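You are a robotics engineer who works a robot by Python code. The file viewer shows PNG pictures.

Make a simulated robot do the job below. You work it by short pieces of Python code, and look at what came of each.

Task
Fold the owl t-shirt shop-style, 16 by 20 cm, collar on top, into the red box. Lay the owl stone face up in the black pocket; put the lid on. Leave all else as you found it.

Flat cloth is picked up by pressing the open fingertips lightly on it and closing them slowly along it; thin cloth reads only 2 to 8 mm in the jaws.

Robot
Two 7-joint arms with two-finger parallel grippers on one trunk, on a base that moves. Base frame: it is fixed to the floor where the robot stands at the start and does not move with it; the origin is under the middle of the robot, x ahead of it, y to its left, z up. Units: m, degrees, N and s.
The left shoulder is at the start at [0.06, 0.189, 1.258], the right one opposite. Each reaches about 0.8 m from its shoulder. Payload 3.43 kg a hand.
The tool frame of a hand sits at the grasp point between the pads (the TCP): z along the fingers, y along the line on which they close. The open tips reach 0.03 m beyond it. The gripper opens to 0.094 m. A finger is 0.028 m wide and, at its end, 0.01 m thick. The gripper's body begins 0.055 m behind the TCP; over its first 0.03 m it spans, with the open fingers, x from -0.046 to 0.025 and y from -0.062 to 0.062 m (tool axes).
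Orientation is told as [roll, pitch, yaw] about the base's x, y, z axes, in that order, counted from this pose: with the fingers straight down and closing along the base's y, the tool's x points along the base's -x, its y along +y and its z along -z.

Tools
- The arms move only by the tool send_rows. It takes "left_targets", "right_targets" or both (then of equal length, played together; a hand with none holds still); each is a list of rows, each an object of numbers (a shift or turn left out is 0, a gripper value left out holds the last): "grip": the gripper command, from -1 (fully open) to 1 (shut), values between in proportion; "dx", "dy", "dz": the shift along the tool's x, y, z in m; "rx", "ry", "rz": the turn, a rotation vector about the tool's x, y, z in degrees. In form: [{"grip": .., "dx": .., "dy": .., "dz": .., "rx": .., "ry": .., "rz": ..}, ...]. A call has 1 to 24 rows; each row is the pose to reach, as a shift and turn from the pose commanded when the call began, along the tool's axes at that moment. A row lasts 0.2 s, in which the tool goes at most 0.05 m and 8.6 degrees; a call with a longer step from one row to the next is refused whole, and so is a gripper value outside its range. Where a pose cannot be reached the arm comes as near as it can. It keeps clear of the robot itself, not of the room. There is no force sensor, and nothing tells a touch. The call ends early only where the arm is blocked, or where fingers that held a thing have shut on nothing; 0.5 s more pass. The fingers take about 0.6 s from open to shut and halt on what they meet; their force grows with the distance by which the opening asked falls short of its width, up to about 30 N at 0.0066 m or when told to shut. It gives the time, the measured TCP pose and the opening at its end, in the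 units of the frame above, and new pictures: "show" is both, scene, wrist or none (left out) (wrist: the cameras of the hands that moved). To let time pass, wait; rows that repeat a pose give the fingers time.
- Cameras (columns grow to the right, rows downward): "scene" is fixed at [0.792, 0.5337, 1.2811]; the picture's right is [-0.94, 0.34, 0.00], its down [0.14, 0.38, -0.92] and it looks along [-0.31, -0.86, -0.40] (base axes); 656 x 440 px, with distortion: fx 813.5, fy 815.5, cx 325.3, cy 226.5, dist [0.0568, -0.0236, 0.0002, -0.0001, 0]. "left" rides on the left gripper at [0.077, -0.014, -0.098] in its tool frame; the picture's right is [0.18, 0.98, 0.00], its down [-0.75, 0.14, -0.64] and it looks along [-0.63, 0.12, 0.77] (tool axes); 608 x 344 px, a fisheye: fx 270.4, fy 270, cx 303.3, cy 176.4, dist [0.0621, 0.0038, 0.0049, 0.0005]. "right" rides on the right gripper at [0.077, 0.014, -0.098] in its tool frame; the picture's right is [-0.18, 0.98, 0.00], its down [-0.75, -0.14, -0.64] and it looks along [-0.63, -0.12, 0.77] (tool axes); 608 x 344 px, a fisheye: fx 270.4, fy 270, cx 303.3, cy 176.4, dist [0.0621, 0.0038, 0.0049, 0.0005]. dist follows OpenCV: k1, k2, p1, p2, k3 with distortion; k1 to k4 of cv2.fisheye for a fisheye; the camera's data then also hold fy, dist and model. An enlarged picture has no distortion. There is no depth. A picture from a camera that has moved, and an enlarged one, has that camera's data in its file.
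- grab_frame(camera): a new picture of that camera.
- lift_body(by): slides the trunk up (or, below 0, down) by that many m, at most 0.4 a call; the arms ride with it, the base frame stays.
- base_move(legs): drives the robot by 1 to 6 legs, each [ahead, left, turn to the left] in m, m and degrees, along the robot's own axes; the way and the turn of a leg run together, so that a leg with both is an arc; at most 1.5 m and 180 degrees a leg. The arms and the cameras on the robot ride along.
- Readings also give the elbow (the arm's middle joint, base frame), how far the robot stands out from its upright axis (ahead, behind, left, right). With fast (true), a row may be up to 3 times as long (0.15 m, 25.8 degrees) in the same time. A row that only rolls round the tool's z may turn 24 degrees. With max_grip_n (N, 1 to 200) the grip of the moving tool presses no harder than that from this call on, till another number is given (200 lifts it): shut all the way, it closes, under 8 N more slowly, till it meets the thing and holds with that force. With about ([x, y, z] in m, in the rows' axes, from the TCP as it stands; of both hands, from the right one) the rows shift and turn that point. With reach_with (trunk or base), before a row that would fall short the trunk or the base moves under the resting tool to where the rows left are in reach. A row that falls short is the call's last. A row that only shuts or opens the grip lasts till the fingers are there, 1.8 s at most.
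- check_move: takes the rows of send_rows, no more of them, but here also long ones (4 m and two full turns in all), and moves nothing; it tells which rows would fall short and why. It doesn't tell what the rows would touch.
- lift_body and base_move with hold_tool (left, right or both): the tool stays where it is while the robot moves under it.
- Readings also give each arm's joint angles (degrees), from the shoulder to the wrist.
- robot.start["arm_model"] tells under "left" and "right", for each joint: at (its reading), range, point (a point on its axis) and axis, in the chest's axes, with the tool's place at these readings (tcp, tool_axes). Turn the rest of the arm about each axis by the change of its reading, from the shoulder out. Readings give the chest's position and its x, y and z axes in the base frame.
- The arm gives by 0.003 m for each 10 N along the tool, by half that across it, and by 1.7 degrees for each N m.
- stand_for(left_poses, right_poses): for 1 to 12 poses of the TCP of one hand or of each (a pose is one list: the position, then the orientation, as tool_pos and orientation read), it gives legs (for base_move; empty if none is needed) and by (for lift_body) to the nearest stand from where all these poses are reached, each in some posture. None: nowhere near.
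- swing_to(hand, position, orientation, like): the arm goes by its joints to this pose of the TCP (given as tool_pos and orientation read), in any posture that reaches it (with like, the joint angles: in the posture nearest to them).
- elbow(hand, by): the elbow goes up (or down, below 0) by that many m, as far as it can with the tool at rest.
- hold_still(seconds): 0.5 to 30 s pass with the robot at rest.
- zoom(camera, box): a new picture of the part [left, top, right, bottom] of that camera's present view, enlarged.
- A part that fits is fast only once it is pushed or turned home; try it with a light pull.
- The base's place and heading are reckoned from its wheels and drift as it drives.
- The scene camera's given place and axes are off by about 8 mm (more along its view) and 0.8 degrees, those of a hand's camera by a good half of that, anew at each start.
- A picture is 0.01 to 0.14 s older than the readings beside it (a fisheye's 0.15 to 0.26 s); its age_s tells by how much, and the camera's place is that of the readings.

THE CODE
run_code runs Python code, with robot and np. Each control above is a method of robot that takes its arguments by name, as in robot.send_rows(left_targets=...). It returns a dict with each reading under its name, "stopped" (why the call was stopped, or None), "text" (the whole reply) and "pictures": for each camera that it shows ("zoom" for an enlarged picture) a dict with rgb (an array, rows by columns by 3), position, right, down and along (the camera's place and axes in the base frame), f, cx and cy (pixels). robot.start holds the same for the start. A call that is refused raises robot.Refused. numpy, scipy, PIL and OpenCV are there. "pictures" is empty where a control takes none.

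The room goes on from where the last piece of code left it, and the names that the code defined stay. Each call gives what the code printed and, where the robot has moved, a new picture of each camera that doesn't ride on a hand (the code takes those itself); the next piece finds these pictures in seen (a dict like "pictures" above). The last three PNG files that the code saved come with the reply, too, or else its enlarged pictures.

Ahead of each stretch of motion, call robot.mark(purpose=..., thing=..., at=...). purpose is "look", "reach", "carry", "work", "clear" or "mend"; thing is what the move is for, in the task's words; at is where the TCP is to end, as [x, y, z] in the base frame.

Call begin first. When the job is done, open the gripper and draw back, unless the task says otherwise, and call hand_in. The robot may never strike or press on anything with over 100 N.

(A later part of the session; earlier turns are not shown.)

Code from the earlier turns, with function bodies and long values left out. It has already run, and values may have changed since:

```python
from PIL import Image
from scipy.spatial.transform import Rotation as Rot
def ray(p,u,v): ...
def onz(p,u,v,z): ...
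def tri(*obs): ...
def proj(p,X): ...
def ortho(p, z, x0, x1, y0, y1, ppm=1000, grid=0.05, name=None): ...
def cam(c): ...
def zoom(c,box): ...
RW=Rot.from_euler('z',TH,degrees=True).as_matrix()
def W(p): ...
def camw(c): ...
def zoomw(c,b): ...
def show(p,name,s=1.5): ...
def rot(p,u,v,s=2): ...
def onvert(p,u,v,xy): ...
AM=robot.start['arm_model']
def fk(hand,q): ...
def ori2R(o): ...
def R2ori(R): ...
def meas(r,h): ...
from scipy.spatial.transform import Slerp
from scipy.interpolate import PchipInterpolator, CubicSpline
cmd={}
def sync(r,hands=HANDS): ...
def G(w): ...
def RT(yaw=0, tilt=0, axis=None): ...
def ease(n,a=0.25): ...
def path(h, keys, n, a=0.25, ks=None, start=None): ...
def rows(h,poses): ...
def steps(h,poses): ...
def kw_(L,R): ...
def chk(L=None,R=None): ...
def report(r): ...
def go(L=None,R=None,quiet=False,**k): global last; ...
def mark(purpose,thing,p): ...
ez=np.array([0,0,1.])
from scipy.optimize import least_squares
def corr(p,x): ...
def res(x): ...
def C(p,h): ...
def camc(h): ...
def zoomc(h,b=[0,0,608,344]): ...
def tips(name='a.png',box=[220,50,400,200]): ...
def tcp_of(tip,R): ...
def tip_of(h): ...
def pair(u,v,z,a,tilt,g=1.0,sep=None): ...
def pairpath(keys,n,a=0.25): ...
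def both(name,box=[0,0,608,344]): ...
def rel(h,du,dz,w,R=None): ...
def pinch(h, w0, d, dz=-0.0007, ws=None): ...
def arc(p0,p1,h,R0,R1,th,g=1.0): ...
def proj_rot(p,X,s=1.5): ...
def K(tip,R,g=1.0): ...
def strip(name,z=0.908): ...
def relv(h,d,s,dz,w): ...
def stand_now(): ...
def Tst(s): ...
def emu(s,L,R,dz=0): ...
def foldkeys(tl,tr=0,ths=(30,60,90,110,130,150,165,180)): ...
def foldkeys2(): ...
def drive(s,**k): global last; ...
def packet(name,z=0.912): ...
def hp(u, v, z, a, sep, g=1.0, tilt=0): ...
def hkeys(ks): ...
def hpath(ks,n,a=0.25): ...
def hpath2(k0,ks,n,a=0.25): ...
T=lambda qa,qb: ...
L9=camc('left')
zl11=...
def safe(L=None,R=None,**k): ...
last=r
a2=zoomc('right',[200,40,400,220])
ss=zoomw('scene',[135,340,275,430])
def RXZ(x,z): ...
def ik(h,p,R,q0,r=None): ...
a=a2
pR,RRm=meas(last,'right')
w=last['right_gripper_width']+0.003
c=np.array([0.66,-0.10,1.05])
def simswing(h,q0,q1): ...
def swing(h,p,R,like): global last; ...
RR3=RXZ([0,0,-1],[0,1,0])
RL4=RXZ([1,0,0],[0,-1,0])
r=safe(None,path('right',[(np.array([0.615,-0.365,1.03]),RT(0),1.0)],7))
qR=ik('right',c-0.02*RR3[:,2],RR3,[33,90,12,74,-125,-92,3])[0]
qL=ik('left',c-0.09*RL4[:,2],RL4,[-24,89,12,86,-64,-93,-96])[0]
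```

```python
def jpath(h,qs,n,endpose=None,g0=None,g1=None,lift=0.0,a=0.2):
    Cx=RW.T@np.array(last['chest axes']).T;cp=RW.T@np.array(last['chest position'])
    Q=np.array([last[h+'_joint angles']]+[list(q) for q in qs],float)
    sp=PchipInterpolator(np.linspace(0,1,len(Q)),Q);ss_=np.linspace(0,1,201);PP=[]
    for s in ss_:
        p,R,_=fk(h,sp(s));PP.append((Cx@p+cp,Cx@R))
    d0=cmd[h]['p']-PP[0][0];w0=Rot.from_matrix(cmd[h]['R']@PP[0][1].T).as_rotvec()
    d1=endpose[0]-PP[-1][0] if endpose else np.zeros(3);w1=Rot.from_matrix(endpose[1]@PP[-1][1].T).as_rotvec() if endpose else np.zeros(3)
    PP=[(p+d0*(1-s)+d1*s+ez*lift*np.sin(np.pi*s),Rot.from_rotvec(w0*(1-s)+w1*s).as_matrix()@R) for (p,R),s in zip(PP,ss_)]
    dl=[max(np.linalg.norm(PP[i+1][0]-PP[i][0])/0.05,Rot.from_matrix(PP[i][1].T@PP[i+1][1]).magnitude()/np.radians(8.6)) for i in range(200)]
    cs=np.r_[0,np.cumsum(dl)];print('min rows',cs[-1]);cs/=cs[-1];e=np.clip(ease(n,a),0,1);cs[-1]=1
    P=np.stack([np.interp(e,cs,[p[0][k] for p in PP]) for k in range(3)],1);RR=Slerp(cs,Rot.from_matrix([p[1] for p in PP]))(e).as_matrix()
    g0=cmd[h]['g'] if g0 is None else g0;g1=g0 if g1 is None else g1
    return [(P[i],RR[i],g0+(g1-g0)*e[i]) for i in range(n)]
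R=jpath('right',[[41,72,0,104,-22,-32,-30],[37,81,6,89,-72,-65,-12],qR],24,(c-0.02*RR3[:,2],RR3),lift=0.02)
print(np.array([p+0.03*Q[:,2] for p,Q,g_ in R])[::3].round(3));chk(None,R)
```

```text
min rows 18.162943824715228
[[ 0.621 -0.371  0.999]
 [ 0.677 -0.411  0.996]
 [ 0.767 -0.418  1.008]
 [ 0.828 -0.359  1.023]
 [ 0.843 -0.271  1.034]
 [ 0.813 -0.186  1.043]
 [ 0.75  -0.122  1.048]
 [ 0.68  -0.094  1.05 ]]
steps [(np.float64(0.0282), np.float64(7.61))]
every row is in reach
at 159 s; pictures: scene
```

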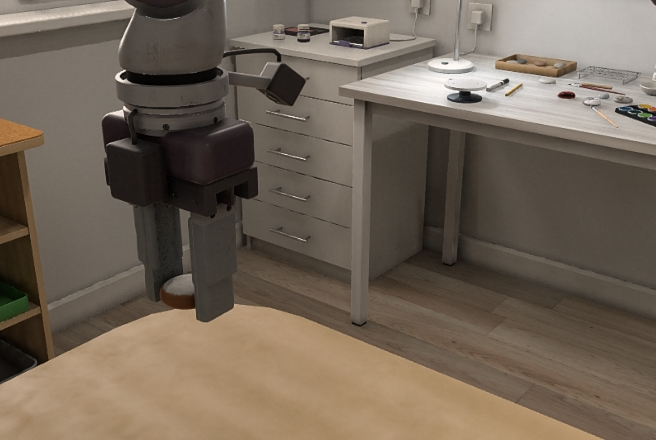

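```python
import warnings;warnings.filterwarnings('ignore')
L=jpath('left',[qL],24,(c-0.095*RL4[:,2],RL4),g1=G(0.066),lift=0.035)
print(steps('left',L))
mark('mend','owl stone',c-0.02*RR3[:,2])
r=safe(L,R)
a,b=tips('a.png',[190,20,410,230])
ss=zoomw('scene',[340,260,656,440]);Image.fromarray(ss['rgb']).save('b.png')
```

```text
min rows 14.641558837902394
(np.float64(0.0235), np.float64(6.13))
NOT RUN: left hand would fall short: row 9, 10, 11, 12, 13, 14, 15, 16, 17, 18, 19, 20, 21, 22, 23, 24 (row 9: joint 3, 7 at its end (1 is at the shoulder); short by 0.005 m and 2.0 degrees; another posture of the arm reaches the last pose; with reach_with the robot looks for a place from which the rows are in reach)
at 159 s; pictures: scene, a.png, b.png
```

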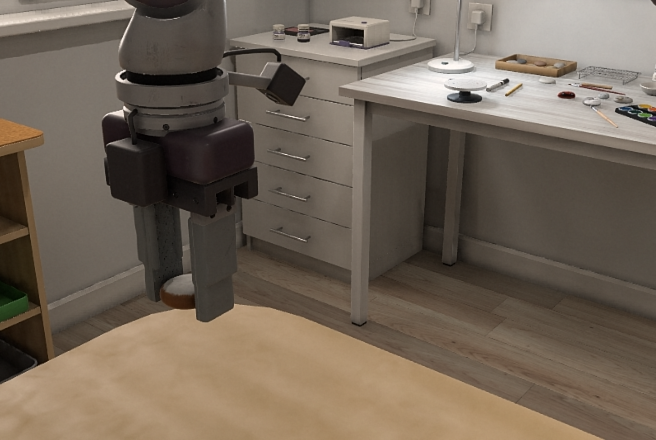

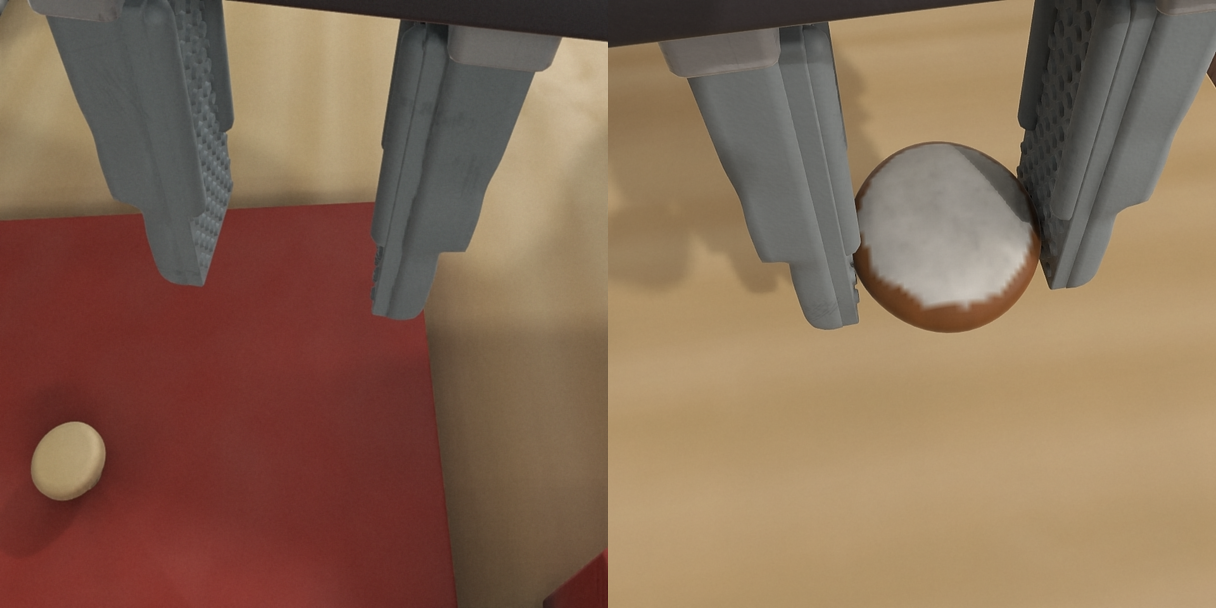

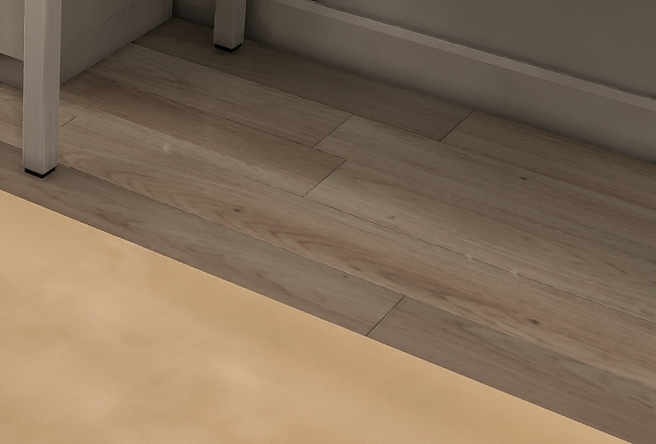

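```python
for qs in ([[-1,45,20,99,0,2,-97],[-4,52,17,103,0,-22,-97],[-11,66,14,99,-22,-55,-96],[-18,78,13,92,-45,-77,-96],qL],
           [[-1,45,20,102,0,-8,-97],[-8,60,16,101,-12,-42,-97],[-17,76,14,93,-40,-72,-96],qL]):
    L=jpath('left',qs,24,(c-0.095*RL4[:,2],RL4),g1=G(0.066),lift=0.02)
    print(steps('left',L),np.array([p+0.03*Q[:,2] for p,Q,g_ in L])[::4].round(3).tolist())
    t=robot.check_move(**kw_(L,R))['text'];print(t)
    if t.startswith('every'): break
```

```text
min rows 14.820925227664638
(np.float64(0.0268), np.float64(6.21)) [[0.806, 0.242, 1.068], [0.844, 0.22, 1.056], [0.886, 0.147, 1.057], [0.869, 0.045, 1.057], [0.805, -0.049, 1.058], [0.698, -0.055, 1.048]]
every row is in reach
at 159 s; pictures: scene
```

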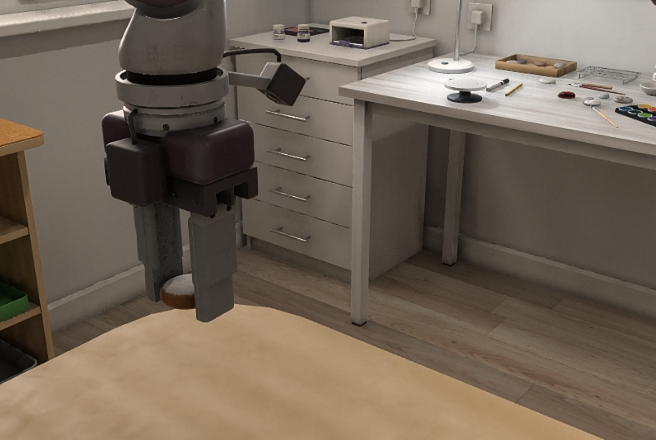

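```python
print(min(np.linalg.norm(l[0]+0.03*l[1][:,2]-r_[0]-0.03*r_[1][:,2]) for l,r_ in zip(L,R)))
mark('mend','owl stone',c-0.02*RR3[:,2])
r=safe(L,R)
a,b=tips('a.png',[190,20,410,230])
ss=zoomw('scene',[340,260,656,440]);Image.fromarray(ss['rgb']).save('b.png')
```

```text
0.04328102420825701
left pos [ 0.659  -0.0034  1.05  ] err mm [-1.   1.6  0. ] ori [  89.8    0.1 -179.7] rerr 0.4 w 0.0655 q [-10.3, 73.2, 44.2, 68.6, -77.2, -91.2, -96.1]
right pos [ 0.6598 -0.1202  1.05  ] err mm [-0.2 -0.2  0. ] ori [ 28.8 -89.9  61.4] rerr 0.2 w 0.0393 q [33.3, 95.5, -1.1, 82.7, -125.8, -91.5, 2.2]
t 165.0 stopped None chest [0.3146 0.0763 1.382 ]
at 165 s; pictures: scene, a.png, b.png
```

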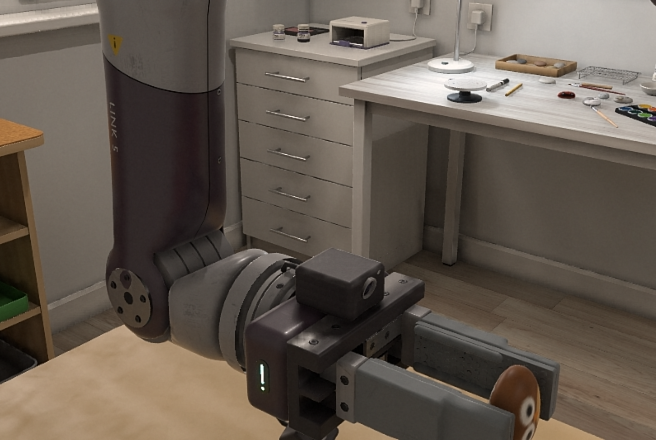

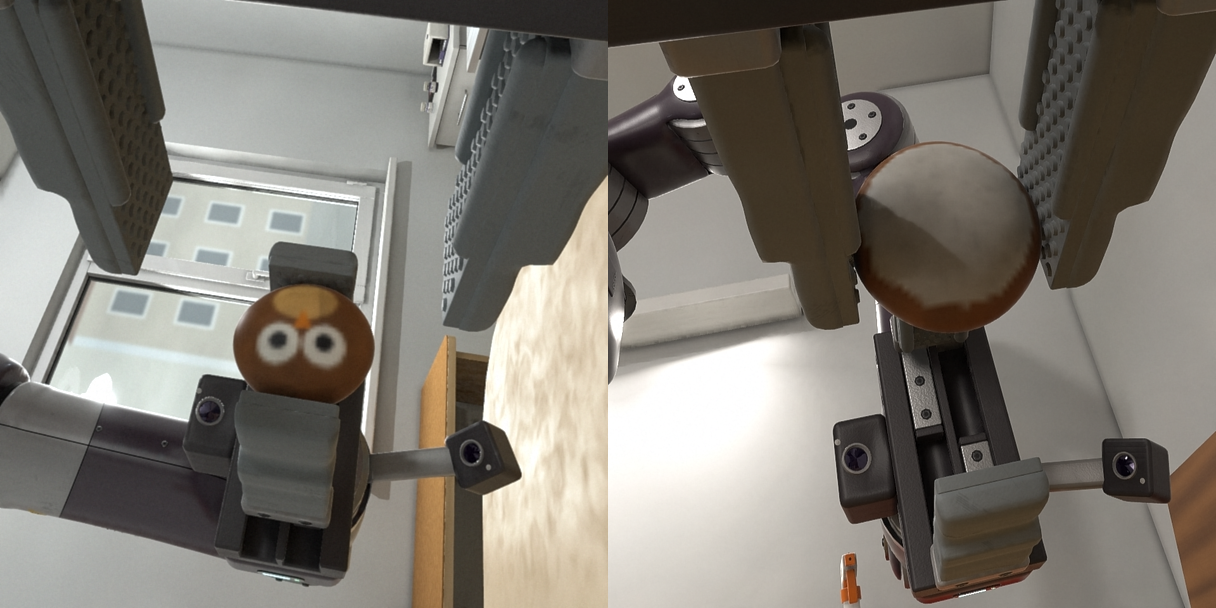

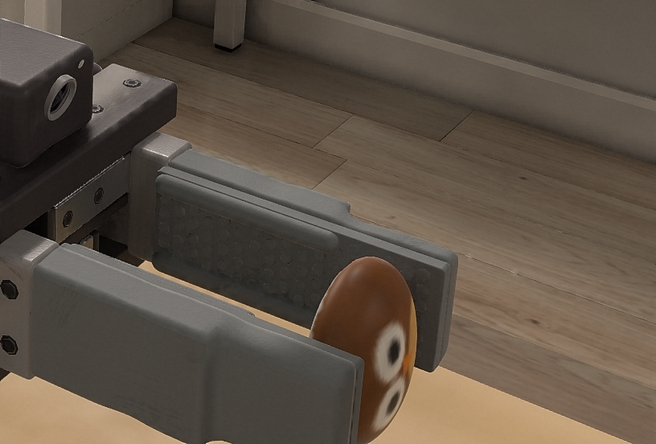

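```python
pR,RRm=meas(last,'right');pL,RLm=meas(last,'left');wl=last['left_gripper_width'];wr=last['right_gripper_width']
def on_plane(p,u,v,P,n):
    o,d=ray(p,u,v);return o+d*((P-o)@n)/(d@n)
Sr=on_plane(*rot(b,340,237,1),pR,RRm[:,1]);print('stone in right tool',RRm.T@(Sr-pR),Sr)
lowL=pL+RLm[:,2]*0.03-ez*(wl/2+0.0015)
farR=pR+RRm[:,2]*0.03-np.array([1,0,0])*(wr/2+0.0015)
print('pred lowL in right pic',proj_rot(b,[lowL+[-.014,0,0],lowL,lowL+[.014,0,0]],1),'pred stone, farR in left pic',proj_rot(a,[Sr,farR+ez*.014,farR-ez*.014],1))
def f(D):
    o1,d1=ray(*rot(a,304,344,1));o2,d2=ray(*rot(b,379,468,1))
    return np.r_[np.cross(Sr-(o1+D),d1),np.cross(lowL+D-o2,d2)]*1000
s=least_squares(f,np.zeros(3));D=s.x;print('left offset',D,s.fun)
za=zoomc('left',[240,50,350,160]);zb=zoomc('right',[220,20,330,130])
Image.fromarray(np.hstack([za['rgb'][::-1,::-1],zb['rgb'][::-1,::-1]])).save('a.png')
```

```text
stone in right tool [ 0.0042 -0.      0.0186] [ 0.6598 -0.1016  1.0457]
pred lowL in right pic [[302.35   484.6004]
 [355.2039 473.8467]
 [407.0727 463.2934]] pred stone, farR in left pic [[312.4629 376.9158]
 [268.5036 288.5677]
 [355.4121 303.8099]]
left offset [ 0.0043 -0.014  -0.0033] [-0.3374  0.1685  0.3627  0.3913  0.0265 -0.3464]
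at 165 s; pictures: a.png
```

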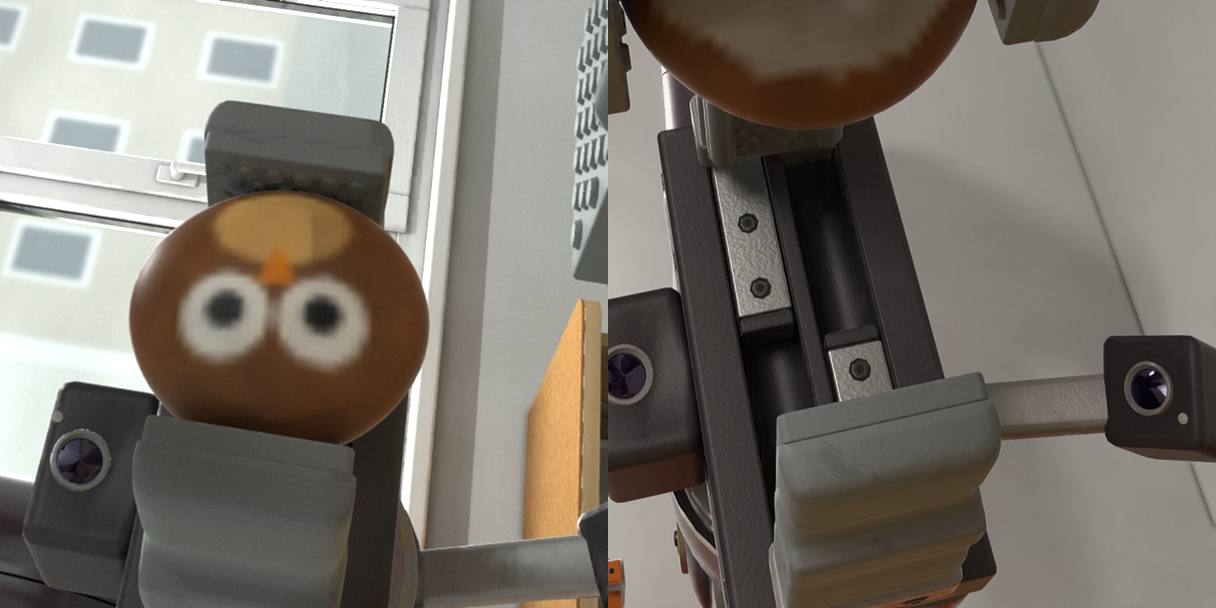

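```python
uX=np.array([1.,0,0])
nearR=pR+RRm[:,2]*0.03+uX*(wr/2+0.0015)
def mid(p,q0,q1):
    o,d0=ray(*rot(p,*q0,1));_,d1=ray(*rot(p,*q1,1));d=d0+d1;return o,d/np.linalg.norm(d)
def f(x):
    D=x[:3];S=x[3:];out=[]
    for (o,d),X in [(mid(za,(147,415),(353,446)),nearR),(mid(za,(207,140),(388,163)),farR),(ray(*rot(a,471,451,1)),b['position']),(ray(*rot(za,280,320,1)),S)]:
        out+=list(np.cross(X-(o+D),d))
    for (o,d),X in [(mid(zb,(168,414),(374,373)),lowL+D),(ray(*rot(zb,540,387,1)),a['position']+D),(ray(*rot(b,340,237,1)),S)]:
        out+=list(np.cross(X-o,d))
    return np.array(out)*1000
s=least_squares(f,np.r_[0,0,0,Sr]);D=s.x[:3];S=s.x[3:];print(D,S,RRm.T@(S-pR),np.linalg.norm(s.fun.reshape(-1,3),axis=1))
```

```text
[ 0.0057 -0.0074 -0.0014] [ 0.6604 -0.0979  1.048 ] [ 0.0019 -0.0007  0.0223] [1.8322 0.9311 2.6639 0.1205 0.3279 3.8964 0.1205]
at 165 s; pictures: none, as the robot has not moved
```

```python
pt=np.array([0.6557,-0.0715,1.0494])
L=path('left',[(pt+[0,0.035,0],RL4,G(0.062)),(pt,RL4,G(0.06))],7,a=0.4)
mark('mend','owl stone',pt)
r=safe(L,None)
a,b=tips('a.png',[210,50,400,220])
ss=zoomw('scene',[440,320,656,440]);Image.fromarray(ss['rgb']).save('b.png')
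pR,RRm=meas(last,'right');pL,RLm=meas(last,'left')
print('left grasp point in left pic',proj_rot(a,[pL+RLm[:,2]*z for z in (0.015,0.02,0.025,0.03)],1))
wl=last['left_gripper_width'];lowL=pL+RLm[:,2]*0.03-ez*(wl/2+0.0015)
print('lowL in right pic',proj_rot(b,[lowL+D+[-.014,0,0],lowL+D,lowL+D+[.014,0,0]],1))
```

```text
left pos [ 0.6554 -0.0704  1.0489] err mm [-0.3  1.1 -0.5] ori [ 90.2   0.  179.9] rerr 0.2 w 0.0595 q [-22.7, 74.9, 42.1, 65.5, -65.1, -91.3, -92.4]
right pos [ 0.6598 -0.1202  1.05  ] err mm [-0.2 -0.2  0. ] ori [ 26.1 -89.9  64.2] rerr 0.3 w 0.0393 q [33.3, 95.5, -1.1, 82.8, -125.8, -91.5, 2.2]
t 166.9 stopped None chest [0.3148 0.0757 1.3817]
left grasp point in left pic [[322.3898 249.2244]
 [321.9396 264.9844]
 [321.5131 279.915 ]
 [321.1085 294.08  ]]
lowL in right pic [[283.8222 434.6041]
 [380.8116 416.792 ]
 [475.0857 399.4787]]
at 167 s; pictures: scene, a.png, b.png
```

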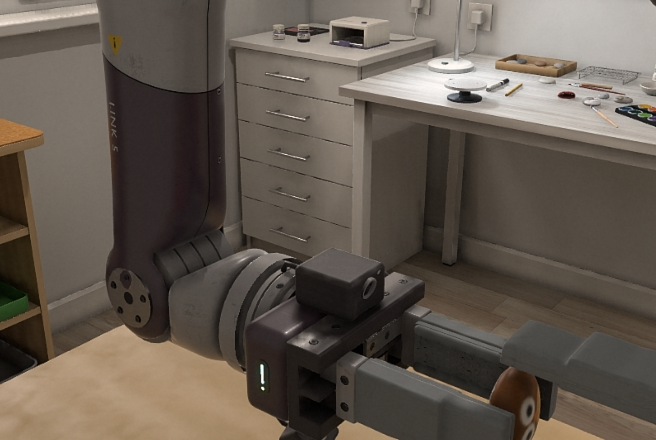

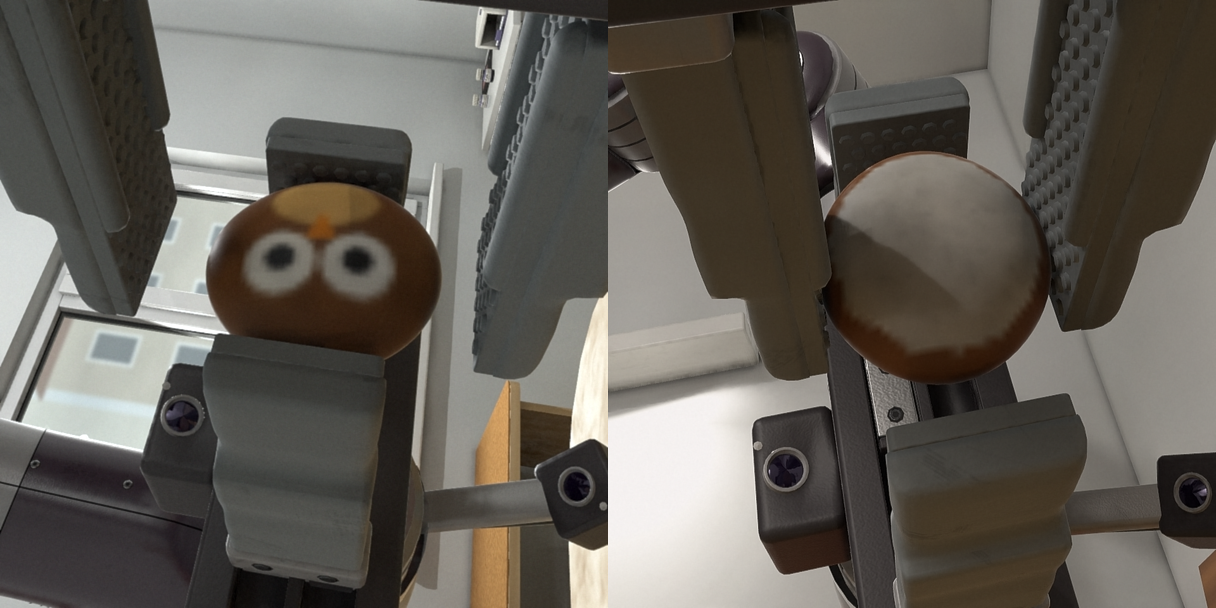

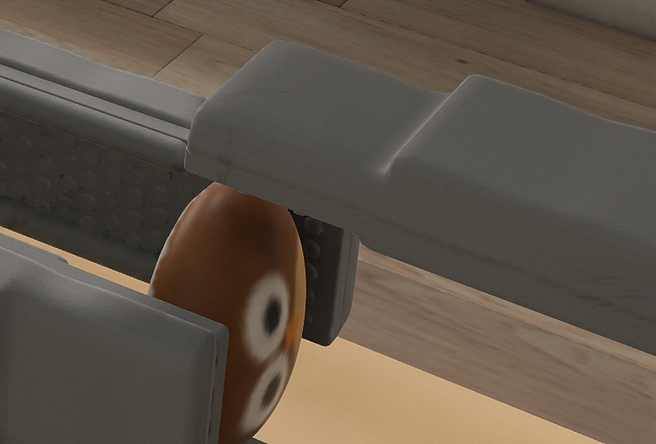

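```python
pt=pt+[0.0008,-0.002,0.0]
r=go([(pt,RL4,G(0.056)),(pt,RL4,1.0)],None,max_grip_n=5)
a0,b0=tips('a.png',[210,50,400,220])
if 0.040<r['left_gripper_width']<0.048:
    p0=cmd['right']['p']
    r=go(None,[(p0,RR3,G(0.056))])
    a,b=tips('b.png',[210,50,400,220])
```

```text
left pos [ 0.6562 -0.0721  1.0487] err mm [-0.3  1.4 -0.7] ori [ 90.   -0.1 179.9] rerr 0.1 w 0.0432 q [-22.9, 74.9, 41.9, 65.3, -64.9, -91.0, -91.9]
right pos [ 0.6602 -0.1204  1.0513] err mm [ 0.2 -0.4  1.3] ori [-142.8  -89.9 -127. ] rerr 0.2 w 0.0393 q [33.3, 95.4, -1.1, 82.8, -125.7, -91.7, 2.2]
t 168.7 stopped None chest [0.3148 0.0757 1.3817]
left pos [ 0.6564 -0.0717  1.0503] err mm [-0.1  1.8  0.9] ori [ 90.1  -0.1 179.9] rerr 0.2 w 0.0432 q [-22.9, 74.5, 42.0, 65.7, -64.9, -91.1, -92.0]
right pos [ 0.6603 -0.12    1.0502] err mm [ 0.3 -0.   0.2] ori [-172.7  -89.8  -97.2] rerr 0.2 w 0.0562 q [33.3, 95.6, -1.1, 82.6, -125.7, -91.7, 2.2]
t 169.5 stopped None chest [0.3147 0.0758 1.3817]
at 170 s; pictures: scene, a.png, b.png
```

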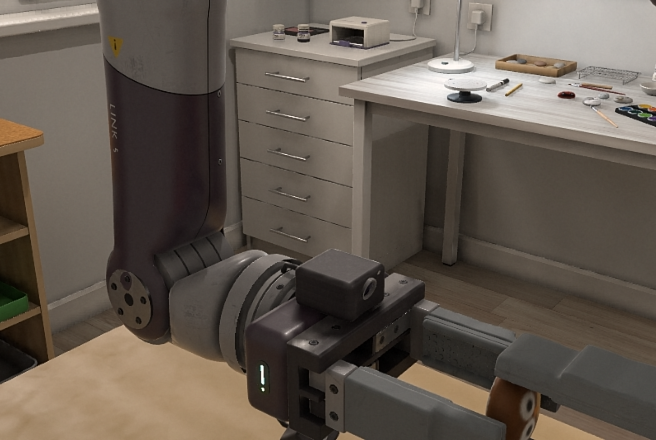

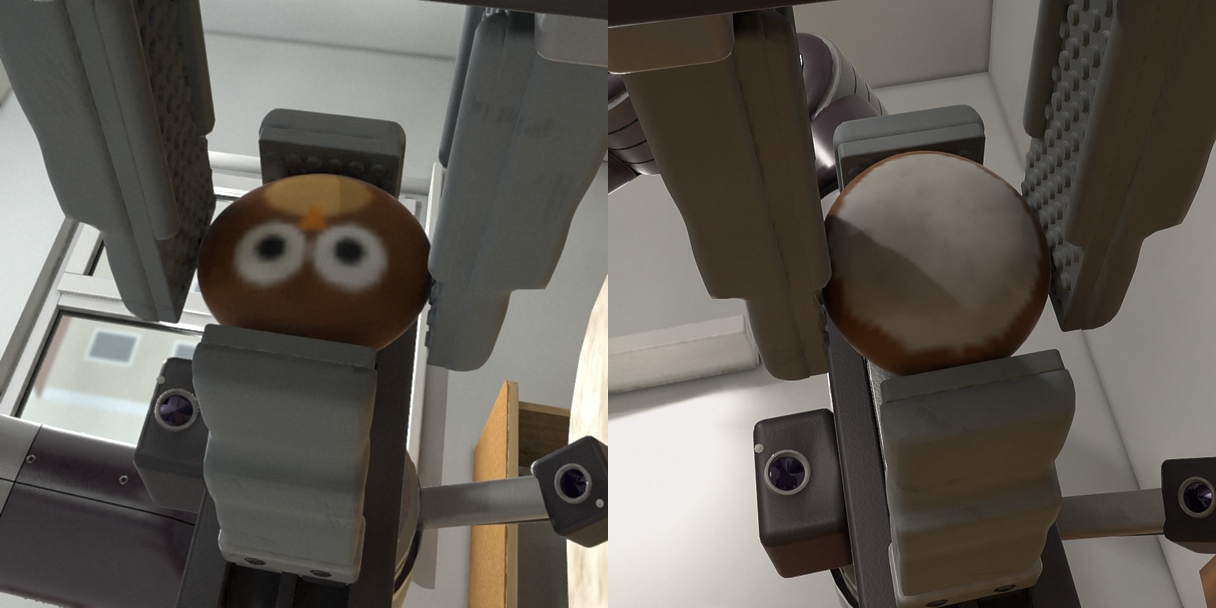

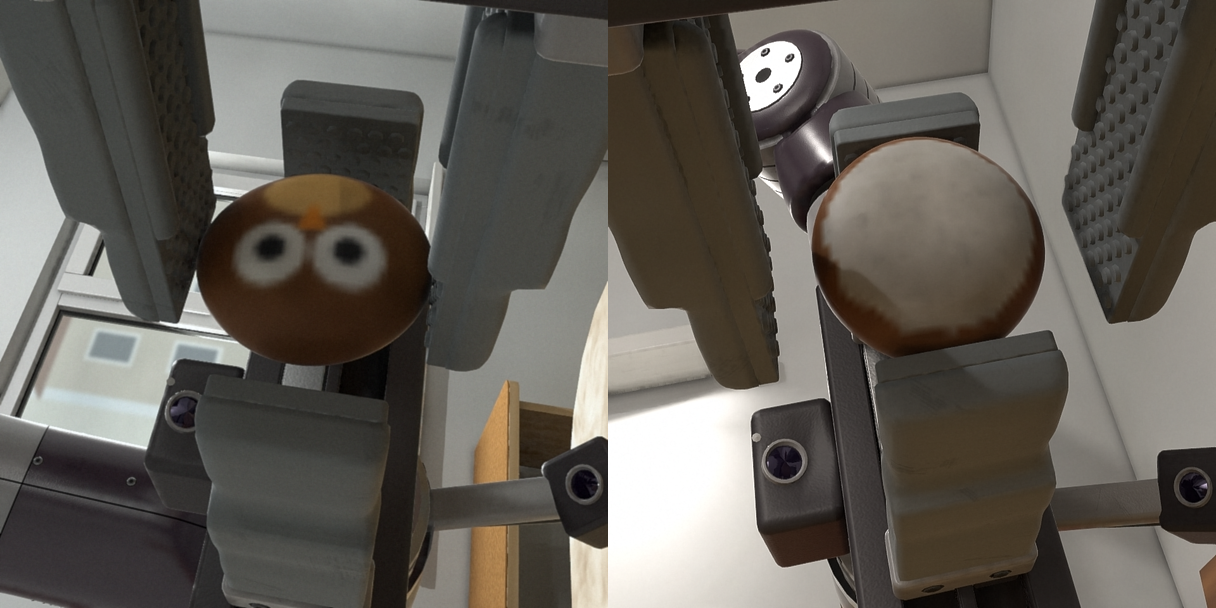

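```python
mark('clear','owl stone',cmd['right']['p']+[0,-0.06,0])
r=safe(None,path('right',[(cmd['right']['p']+[0,-0.06,0],RR3,G(0.056))],5))
pp=np.array([0.61,0.33,1.06])
qE,e=ik('left',pp,RT(-90),[15,40,30,120,0,-12,-105]);print(qE,e)
q0=np.array(last['left_joint angles'])
for qs in ([[-12,62,38,82,-42,-72,-96],[2,46,32,105,-15,-45,-100],[11,38,28,122,-2,-24,-104],None],):
    qe=ik('left',pp,RT(-90),qE)[0]
    L=jpath('left',qs[:-1]+[qe],24,(pp,RT(-90)),lift=0.0)
    print(steps('left',L));print(np.array([np.r_[p+0.03*Q[:,2],Q[:,2]] for p,Q,g_ in L])[::2].round(3));chk(L,None)
```

```text
left pos [ 0.6564 -0.0717  1.0501] err mm [-0.1  1.8  0.7] ori [ 90.1  -0.1 179.9] rerr 0.2 w 0.0432 q [-22.8, 74.6, 42.0, 65.6, -65.0, -91.1, -92.0]
right pos [ 0.6598 -0.1805  1.05  ] err mm [-0.2 -0.5  0. ] ori [162.  -89.9 -71.9] rerr 0.1 w 0.0562 q [40.3, 98.8, -3.9, 73.8, -132.2, -97.7, 8.3]
t 171.0 stopped None chest [0.3147 0.0755 1.3817]
[  19.   49.   12.  134.   -0.  -15. -106.] 0.0
min rows 15.779180340884302
(np.float64(0.035), np.float64(6.61))
[[ 0.665 -0.102  1.049  0.026 -1.    -0.014]
 [ 0.699 -0.09   1.048  0.14  -0.987 -0.077]
 [ 0.752 -0.06   1.046  0.317 -0.93  -0.186]
 [ 0.799 -0.016  1.044  0.48  -0.822 -0.305]
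 [ 0.833  0.04   1.044  0.604 -0.676 -0.423]
 [ 0.851  0.101  1.045  0.677 -0.505 -0.535]
 [ 0.85   0.164  1.046  0.689 -0.328 -0.646]
 [ 0.825  0.223  1.045  0.63  -0.17  -0.757]
 [ 0.779  0.268  1.043  0.504 -0.05  -0.862]
 [ 0.717  0.299  1.043  0.33   0.019 -0.944]
 [ 0.651  0.318  1.041  0.139  0.025 -0.99 ]
 [ 0.617  0.328  1.034  0.025  0.007 -1.   ]]
steps [(np.float64(0.035), np.float64(6.61))]
every row is in reach
at 171 s; pictures: scene
```

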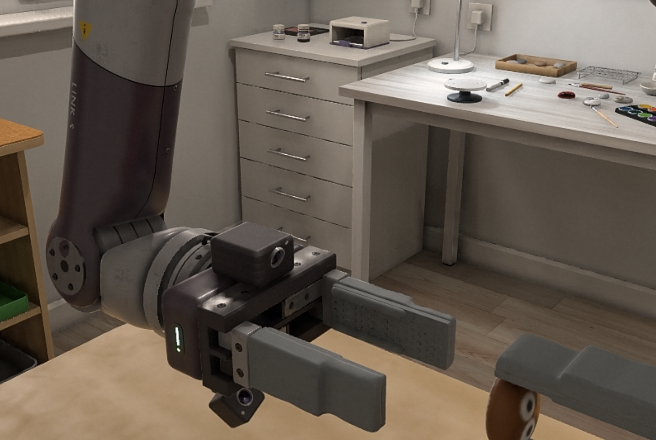

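```python
mark('carry','owl stone',[0.61,0.33,1.005])
r=safe(L,None)
a=zoomc('left',[170,10,440,230]);show(a,'a.png');zl12=zoomc('left');show(zl12,'b.png')
zr12=zoomc('right',[200,0,420,160]);show(zr12,'c.png')
```

```text
left pos [0.6095 0.3317 1.0596] err mm [-0.5  1.7 -0.4] ori [ -0.1   0.1 -90. ] rerr 0.1 w 0.0432 q [18.9, 29.5, 41.9, 116.2, 0.7, -7.6, -107.3]
right pos [ 0.6597 -0.1799  1.0502] err mm [-0.3  0.1  0.2] ori [153.6 -89.9 -63.5] rerr 0.1 w 0.0562 q [40.4, 99.1, -4.6, 74.0, -132.2, -97.8, 8.4]
t 176.8 stopped None chest [0.3145 0.077  1.3815]
at 177 s; pictures: scene, a.png, b.png, c.png
```

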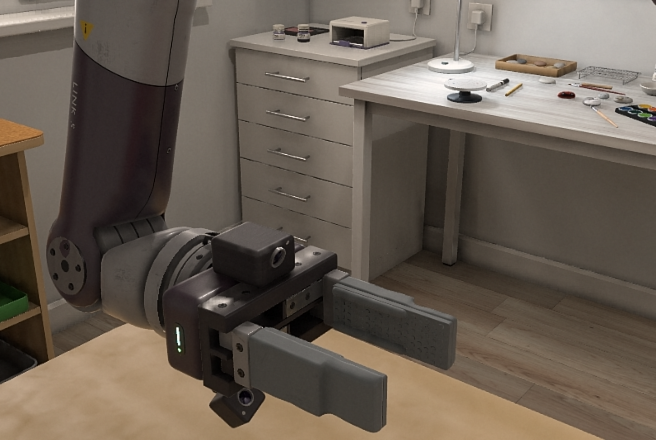

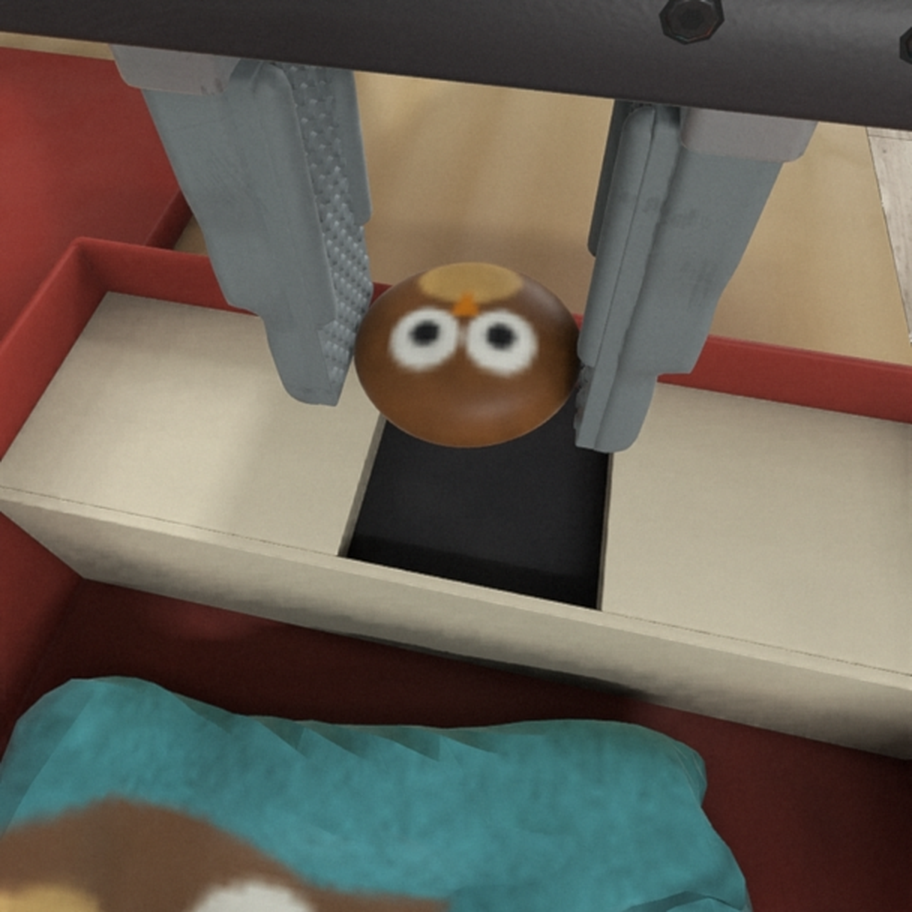

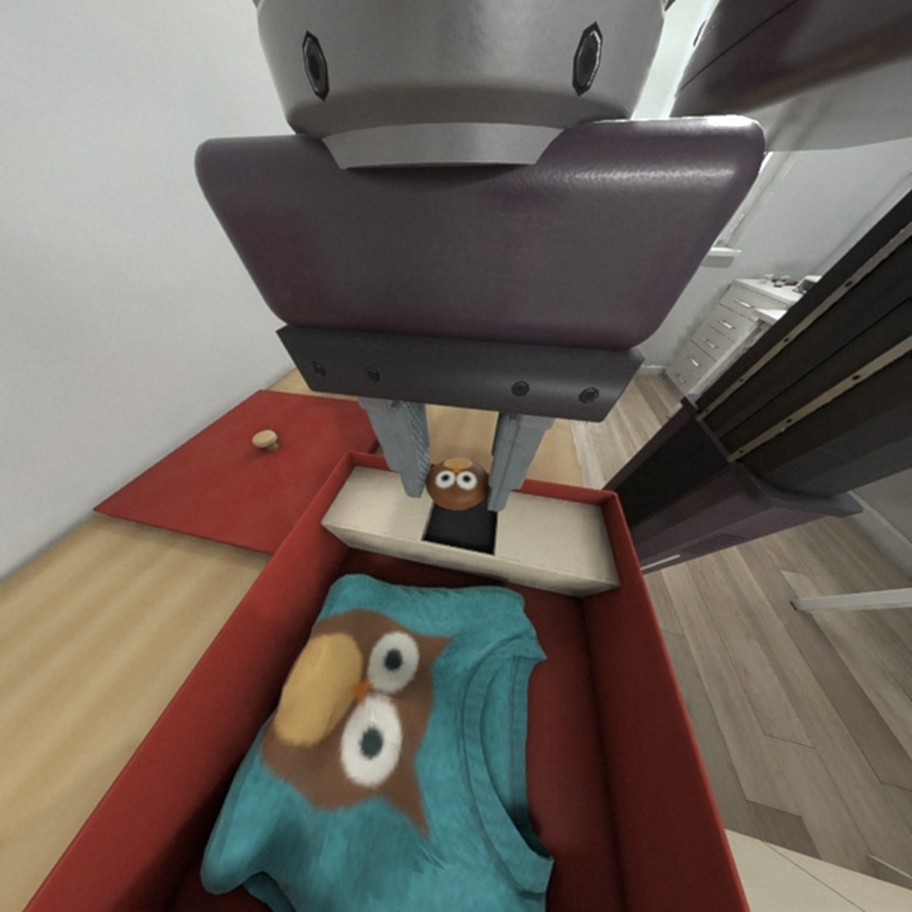

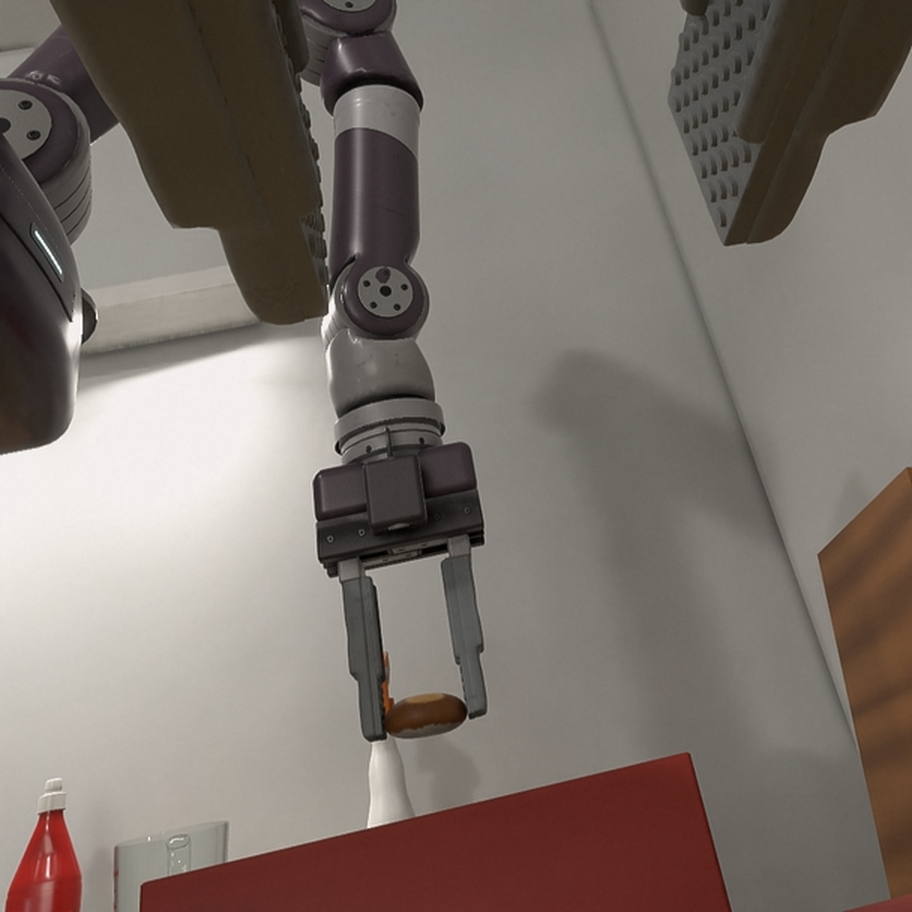

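```python
print('pocket far',tri(rot(a,337,555,1.5),rot(zl11,743,717,1.5)))
print('pocket near',tri(rot(a,601,609,1.5),rot(zl11,865,724,1.5)))
print('box FR',tri(rot(a,76,238,1.5),rot(zl11,556,587,1.5)),tri(rot(a,76,238,1.5),rot(L9,803,631)))
print('ins far',tri(rot(zl12,320,523,1.5),rot(zl11,595,716,1.5)))
print('knob',tri(rot(zl12,264,437,1.5),rot(zl11,381,556,1.5),rot(L9,407,587)))
ortho(zl12,0.992,0.45,0.78,0.26,0.6,ppm=2600,grid=0.02,name='a.png')
ortho(a,0.972,0.55,0.67,0.28,0.39,ppm=7000,grid=0.01,name='b.png');
```

```text
pocket far (array([0.6385, 0.3508, 0.9736]), [0.0005, 0.0005])
pocket near (array([0.575 , 0.3512, 0.9741]), [0.0005, 0.0005])
box FR (array([0.7357, 0.2844, 0.9937]), [0.0001, 0.0001]) (array([0.736 , 0.2819, 0.9928]), [0.0019, 0.0019])
ins far (array([0.728 , 0.354 , 0.9774]), [0.0017, 0.0017])
knob (array([0.9124, 0.242 , 0.9387]), [0.0012, 0.0008, 0.0018])
at 177 s; pictures: a.png, b.png
```

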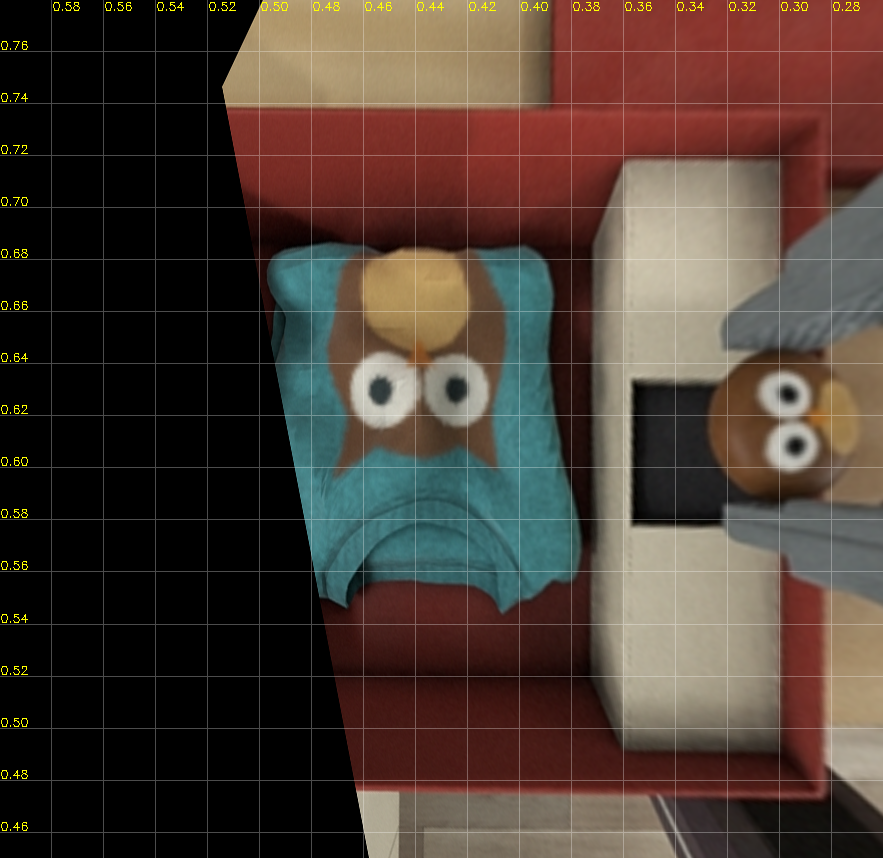

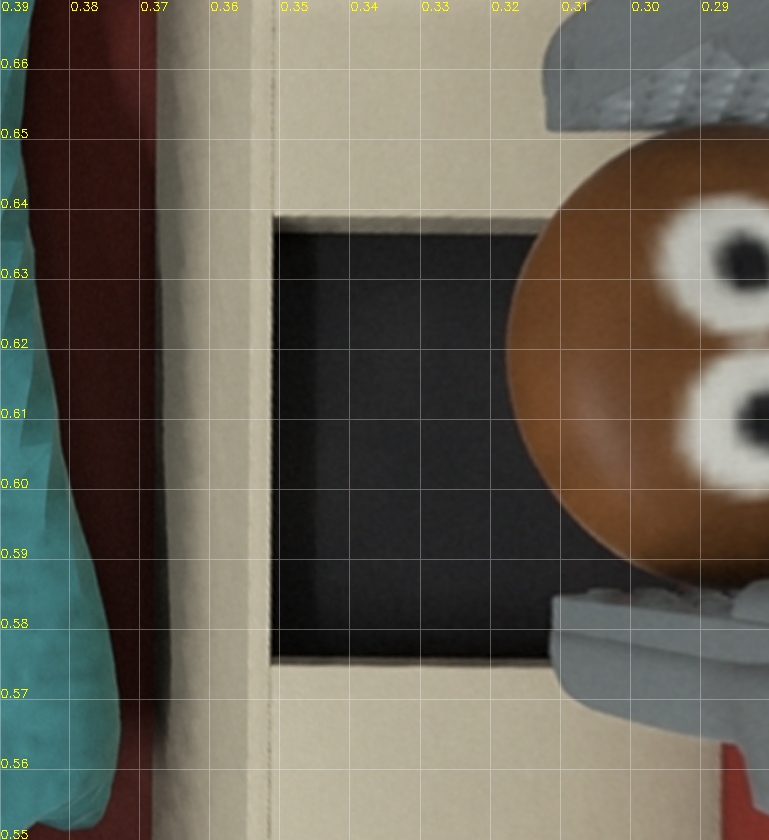

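```python
pp=np.array([0.6073,0.3178,1.005])
L=path('left',[(pp+ez*0.025,RT(-90),1.0),(pp,RT(-90),1.0)],7,a=0.4)
mark('carry','owl stone',pp)
r=safe(L,None)
a=zoomc('left',[200,40,410,230]);show(a,'a.png')
```

```text
left pos [0.6065 0.3191 1.0043] err mm [-0.8  1.3 -0.7] ori [ -0.1   0.2 -90.1] rerr 0.2 w 0.0432 q [16.1, 39.9, 45.8, 108.1, 0.5, -13.8, -104.4]
right pos [ 0.6598 -0.18    1.0502] err mm [-0.2  0.   0.2] ori [155.2 -89.9 -65. ] rerr 0.2 w 0.0562 q [40.4, 99.1, -4.6, 74.0, -132.2, -97.7, 8.3]
t 178.7 stopped None chest [0.3146 0.0769 1.3815]
at 179 s; pictures: scene, a.png
```

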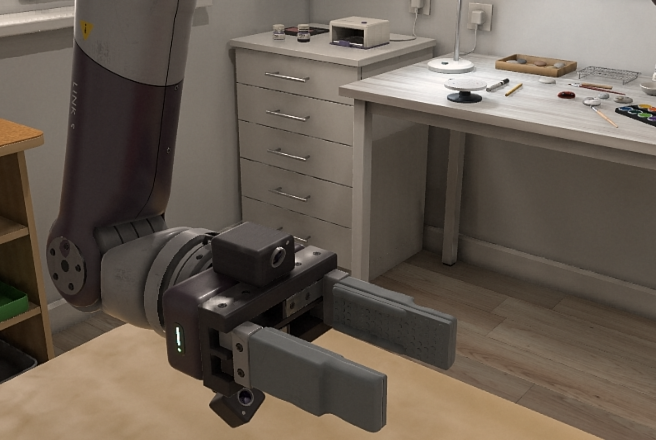

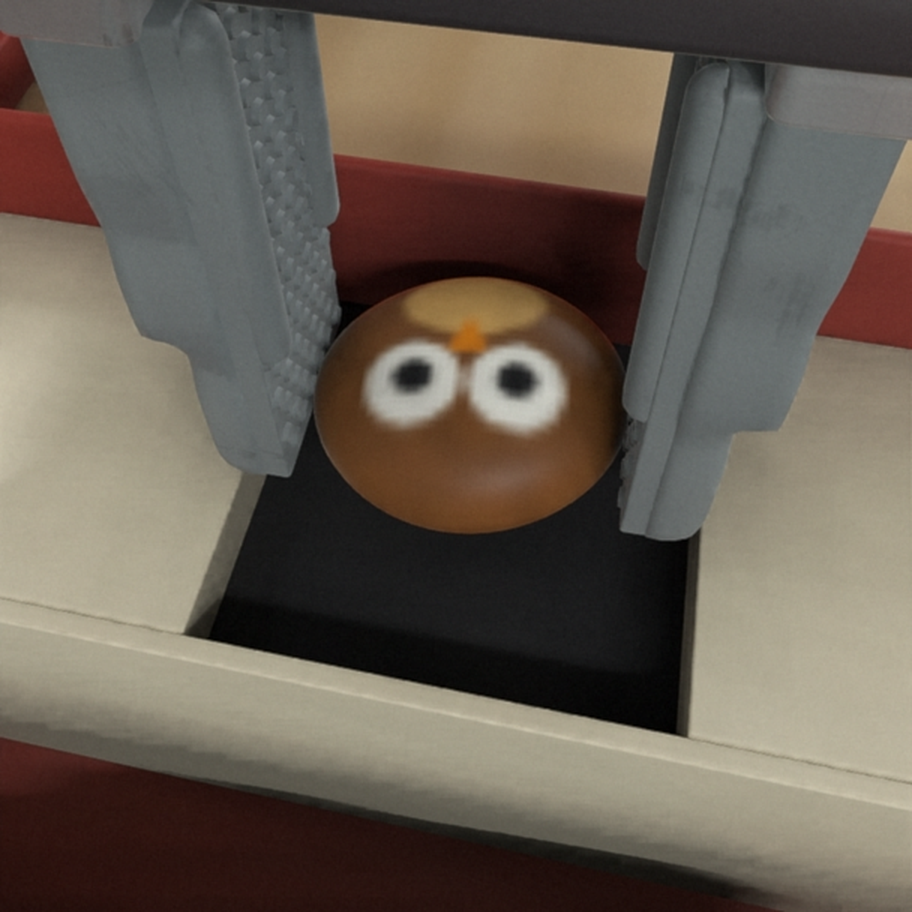

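```python
mark('clear','owl stone',pp+ez*0.06)
r=go([(pp+ez*0.001,RT(-90),G(0.05))],None,quiet=True)
r=go([(pp+ez*0.012,RT(-90),G(0.055)),(pp+ez*0.035,RT(-90),G(0.055)),(pp+ez*0.065+[0.01,0,0],RT(-90),G(0.055))],None)
a=zoomc('left',[190,20,420,230]);show(a,'a.png');zl13=zoomc('left')
zr13=zoomc('right',[200,0,420,100]);show(zr13,'b.png')
```

```text
left pos [0.6169 0.3198 1.0698] err mm [-0.4  2.  -0.2] ori [ -0.1   0.  -90. ] rerr 0.1 w 0.0551 q [15.9, 29.3, 38.7, 118.4, -0.5, -6.4, -103.1]
right pos [ 0.6603 -0.1799  1.0501] err mm [0.3 0.1 0.1] ori [146.1 -89.9 -55.9] rerr 0.2 w 0.0562 q [40.3, 99.8, -5.7, 74.5, -132.2, -97.8, 8.4]
t 180.7 stopped None chest [0.3147 0.0769 1.3818]
at 181 s; pictures: scene, a.png, b.png
```

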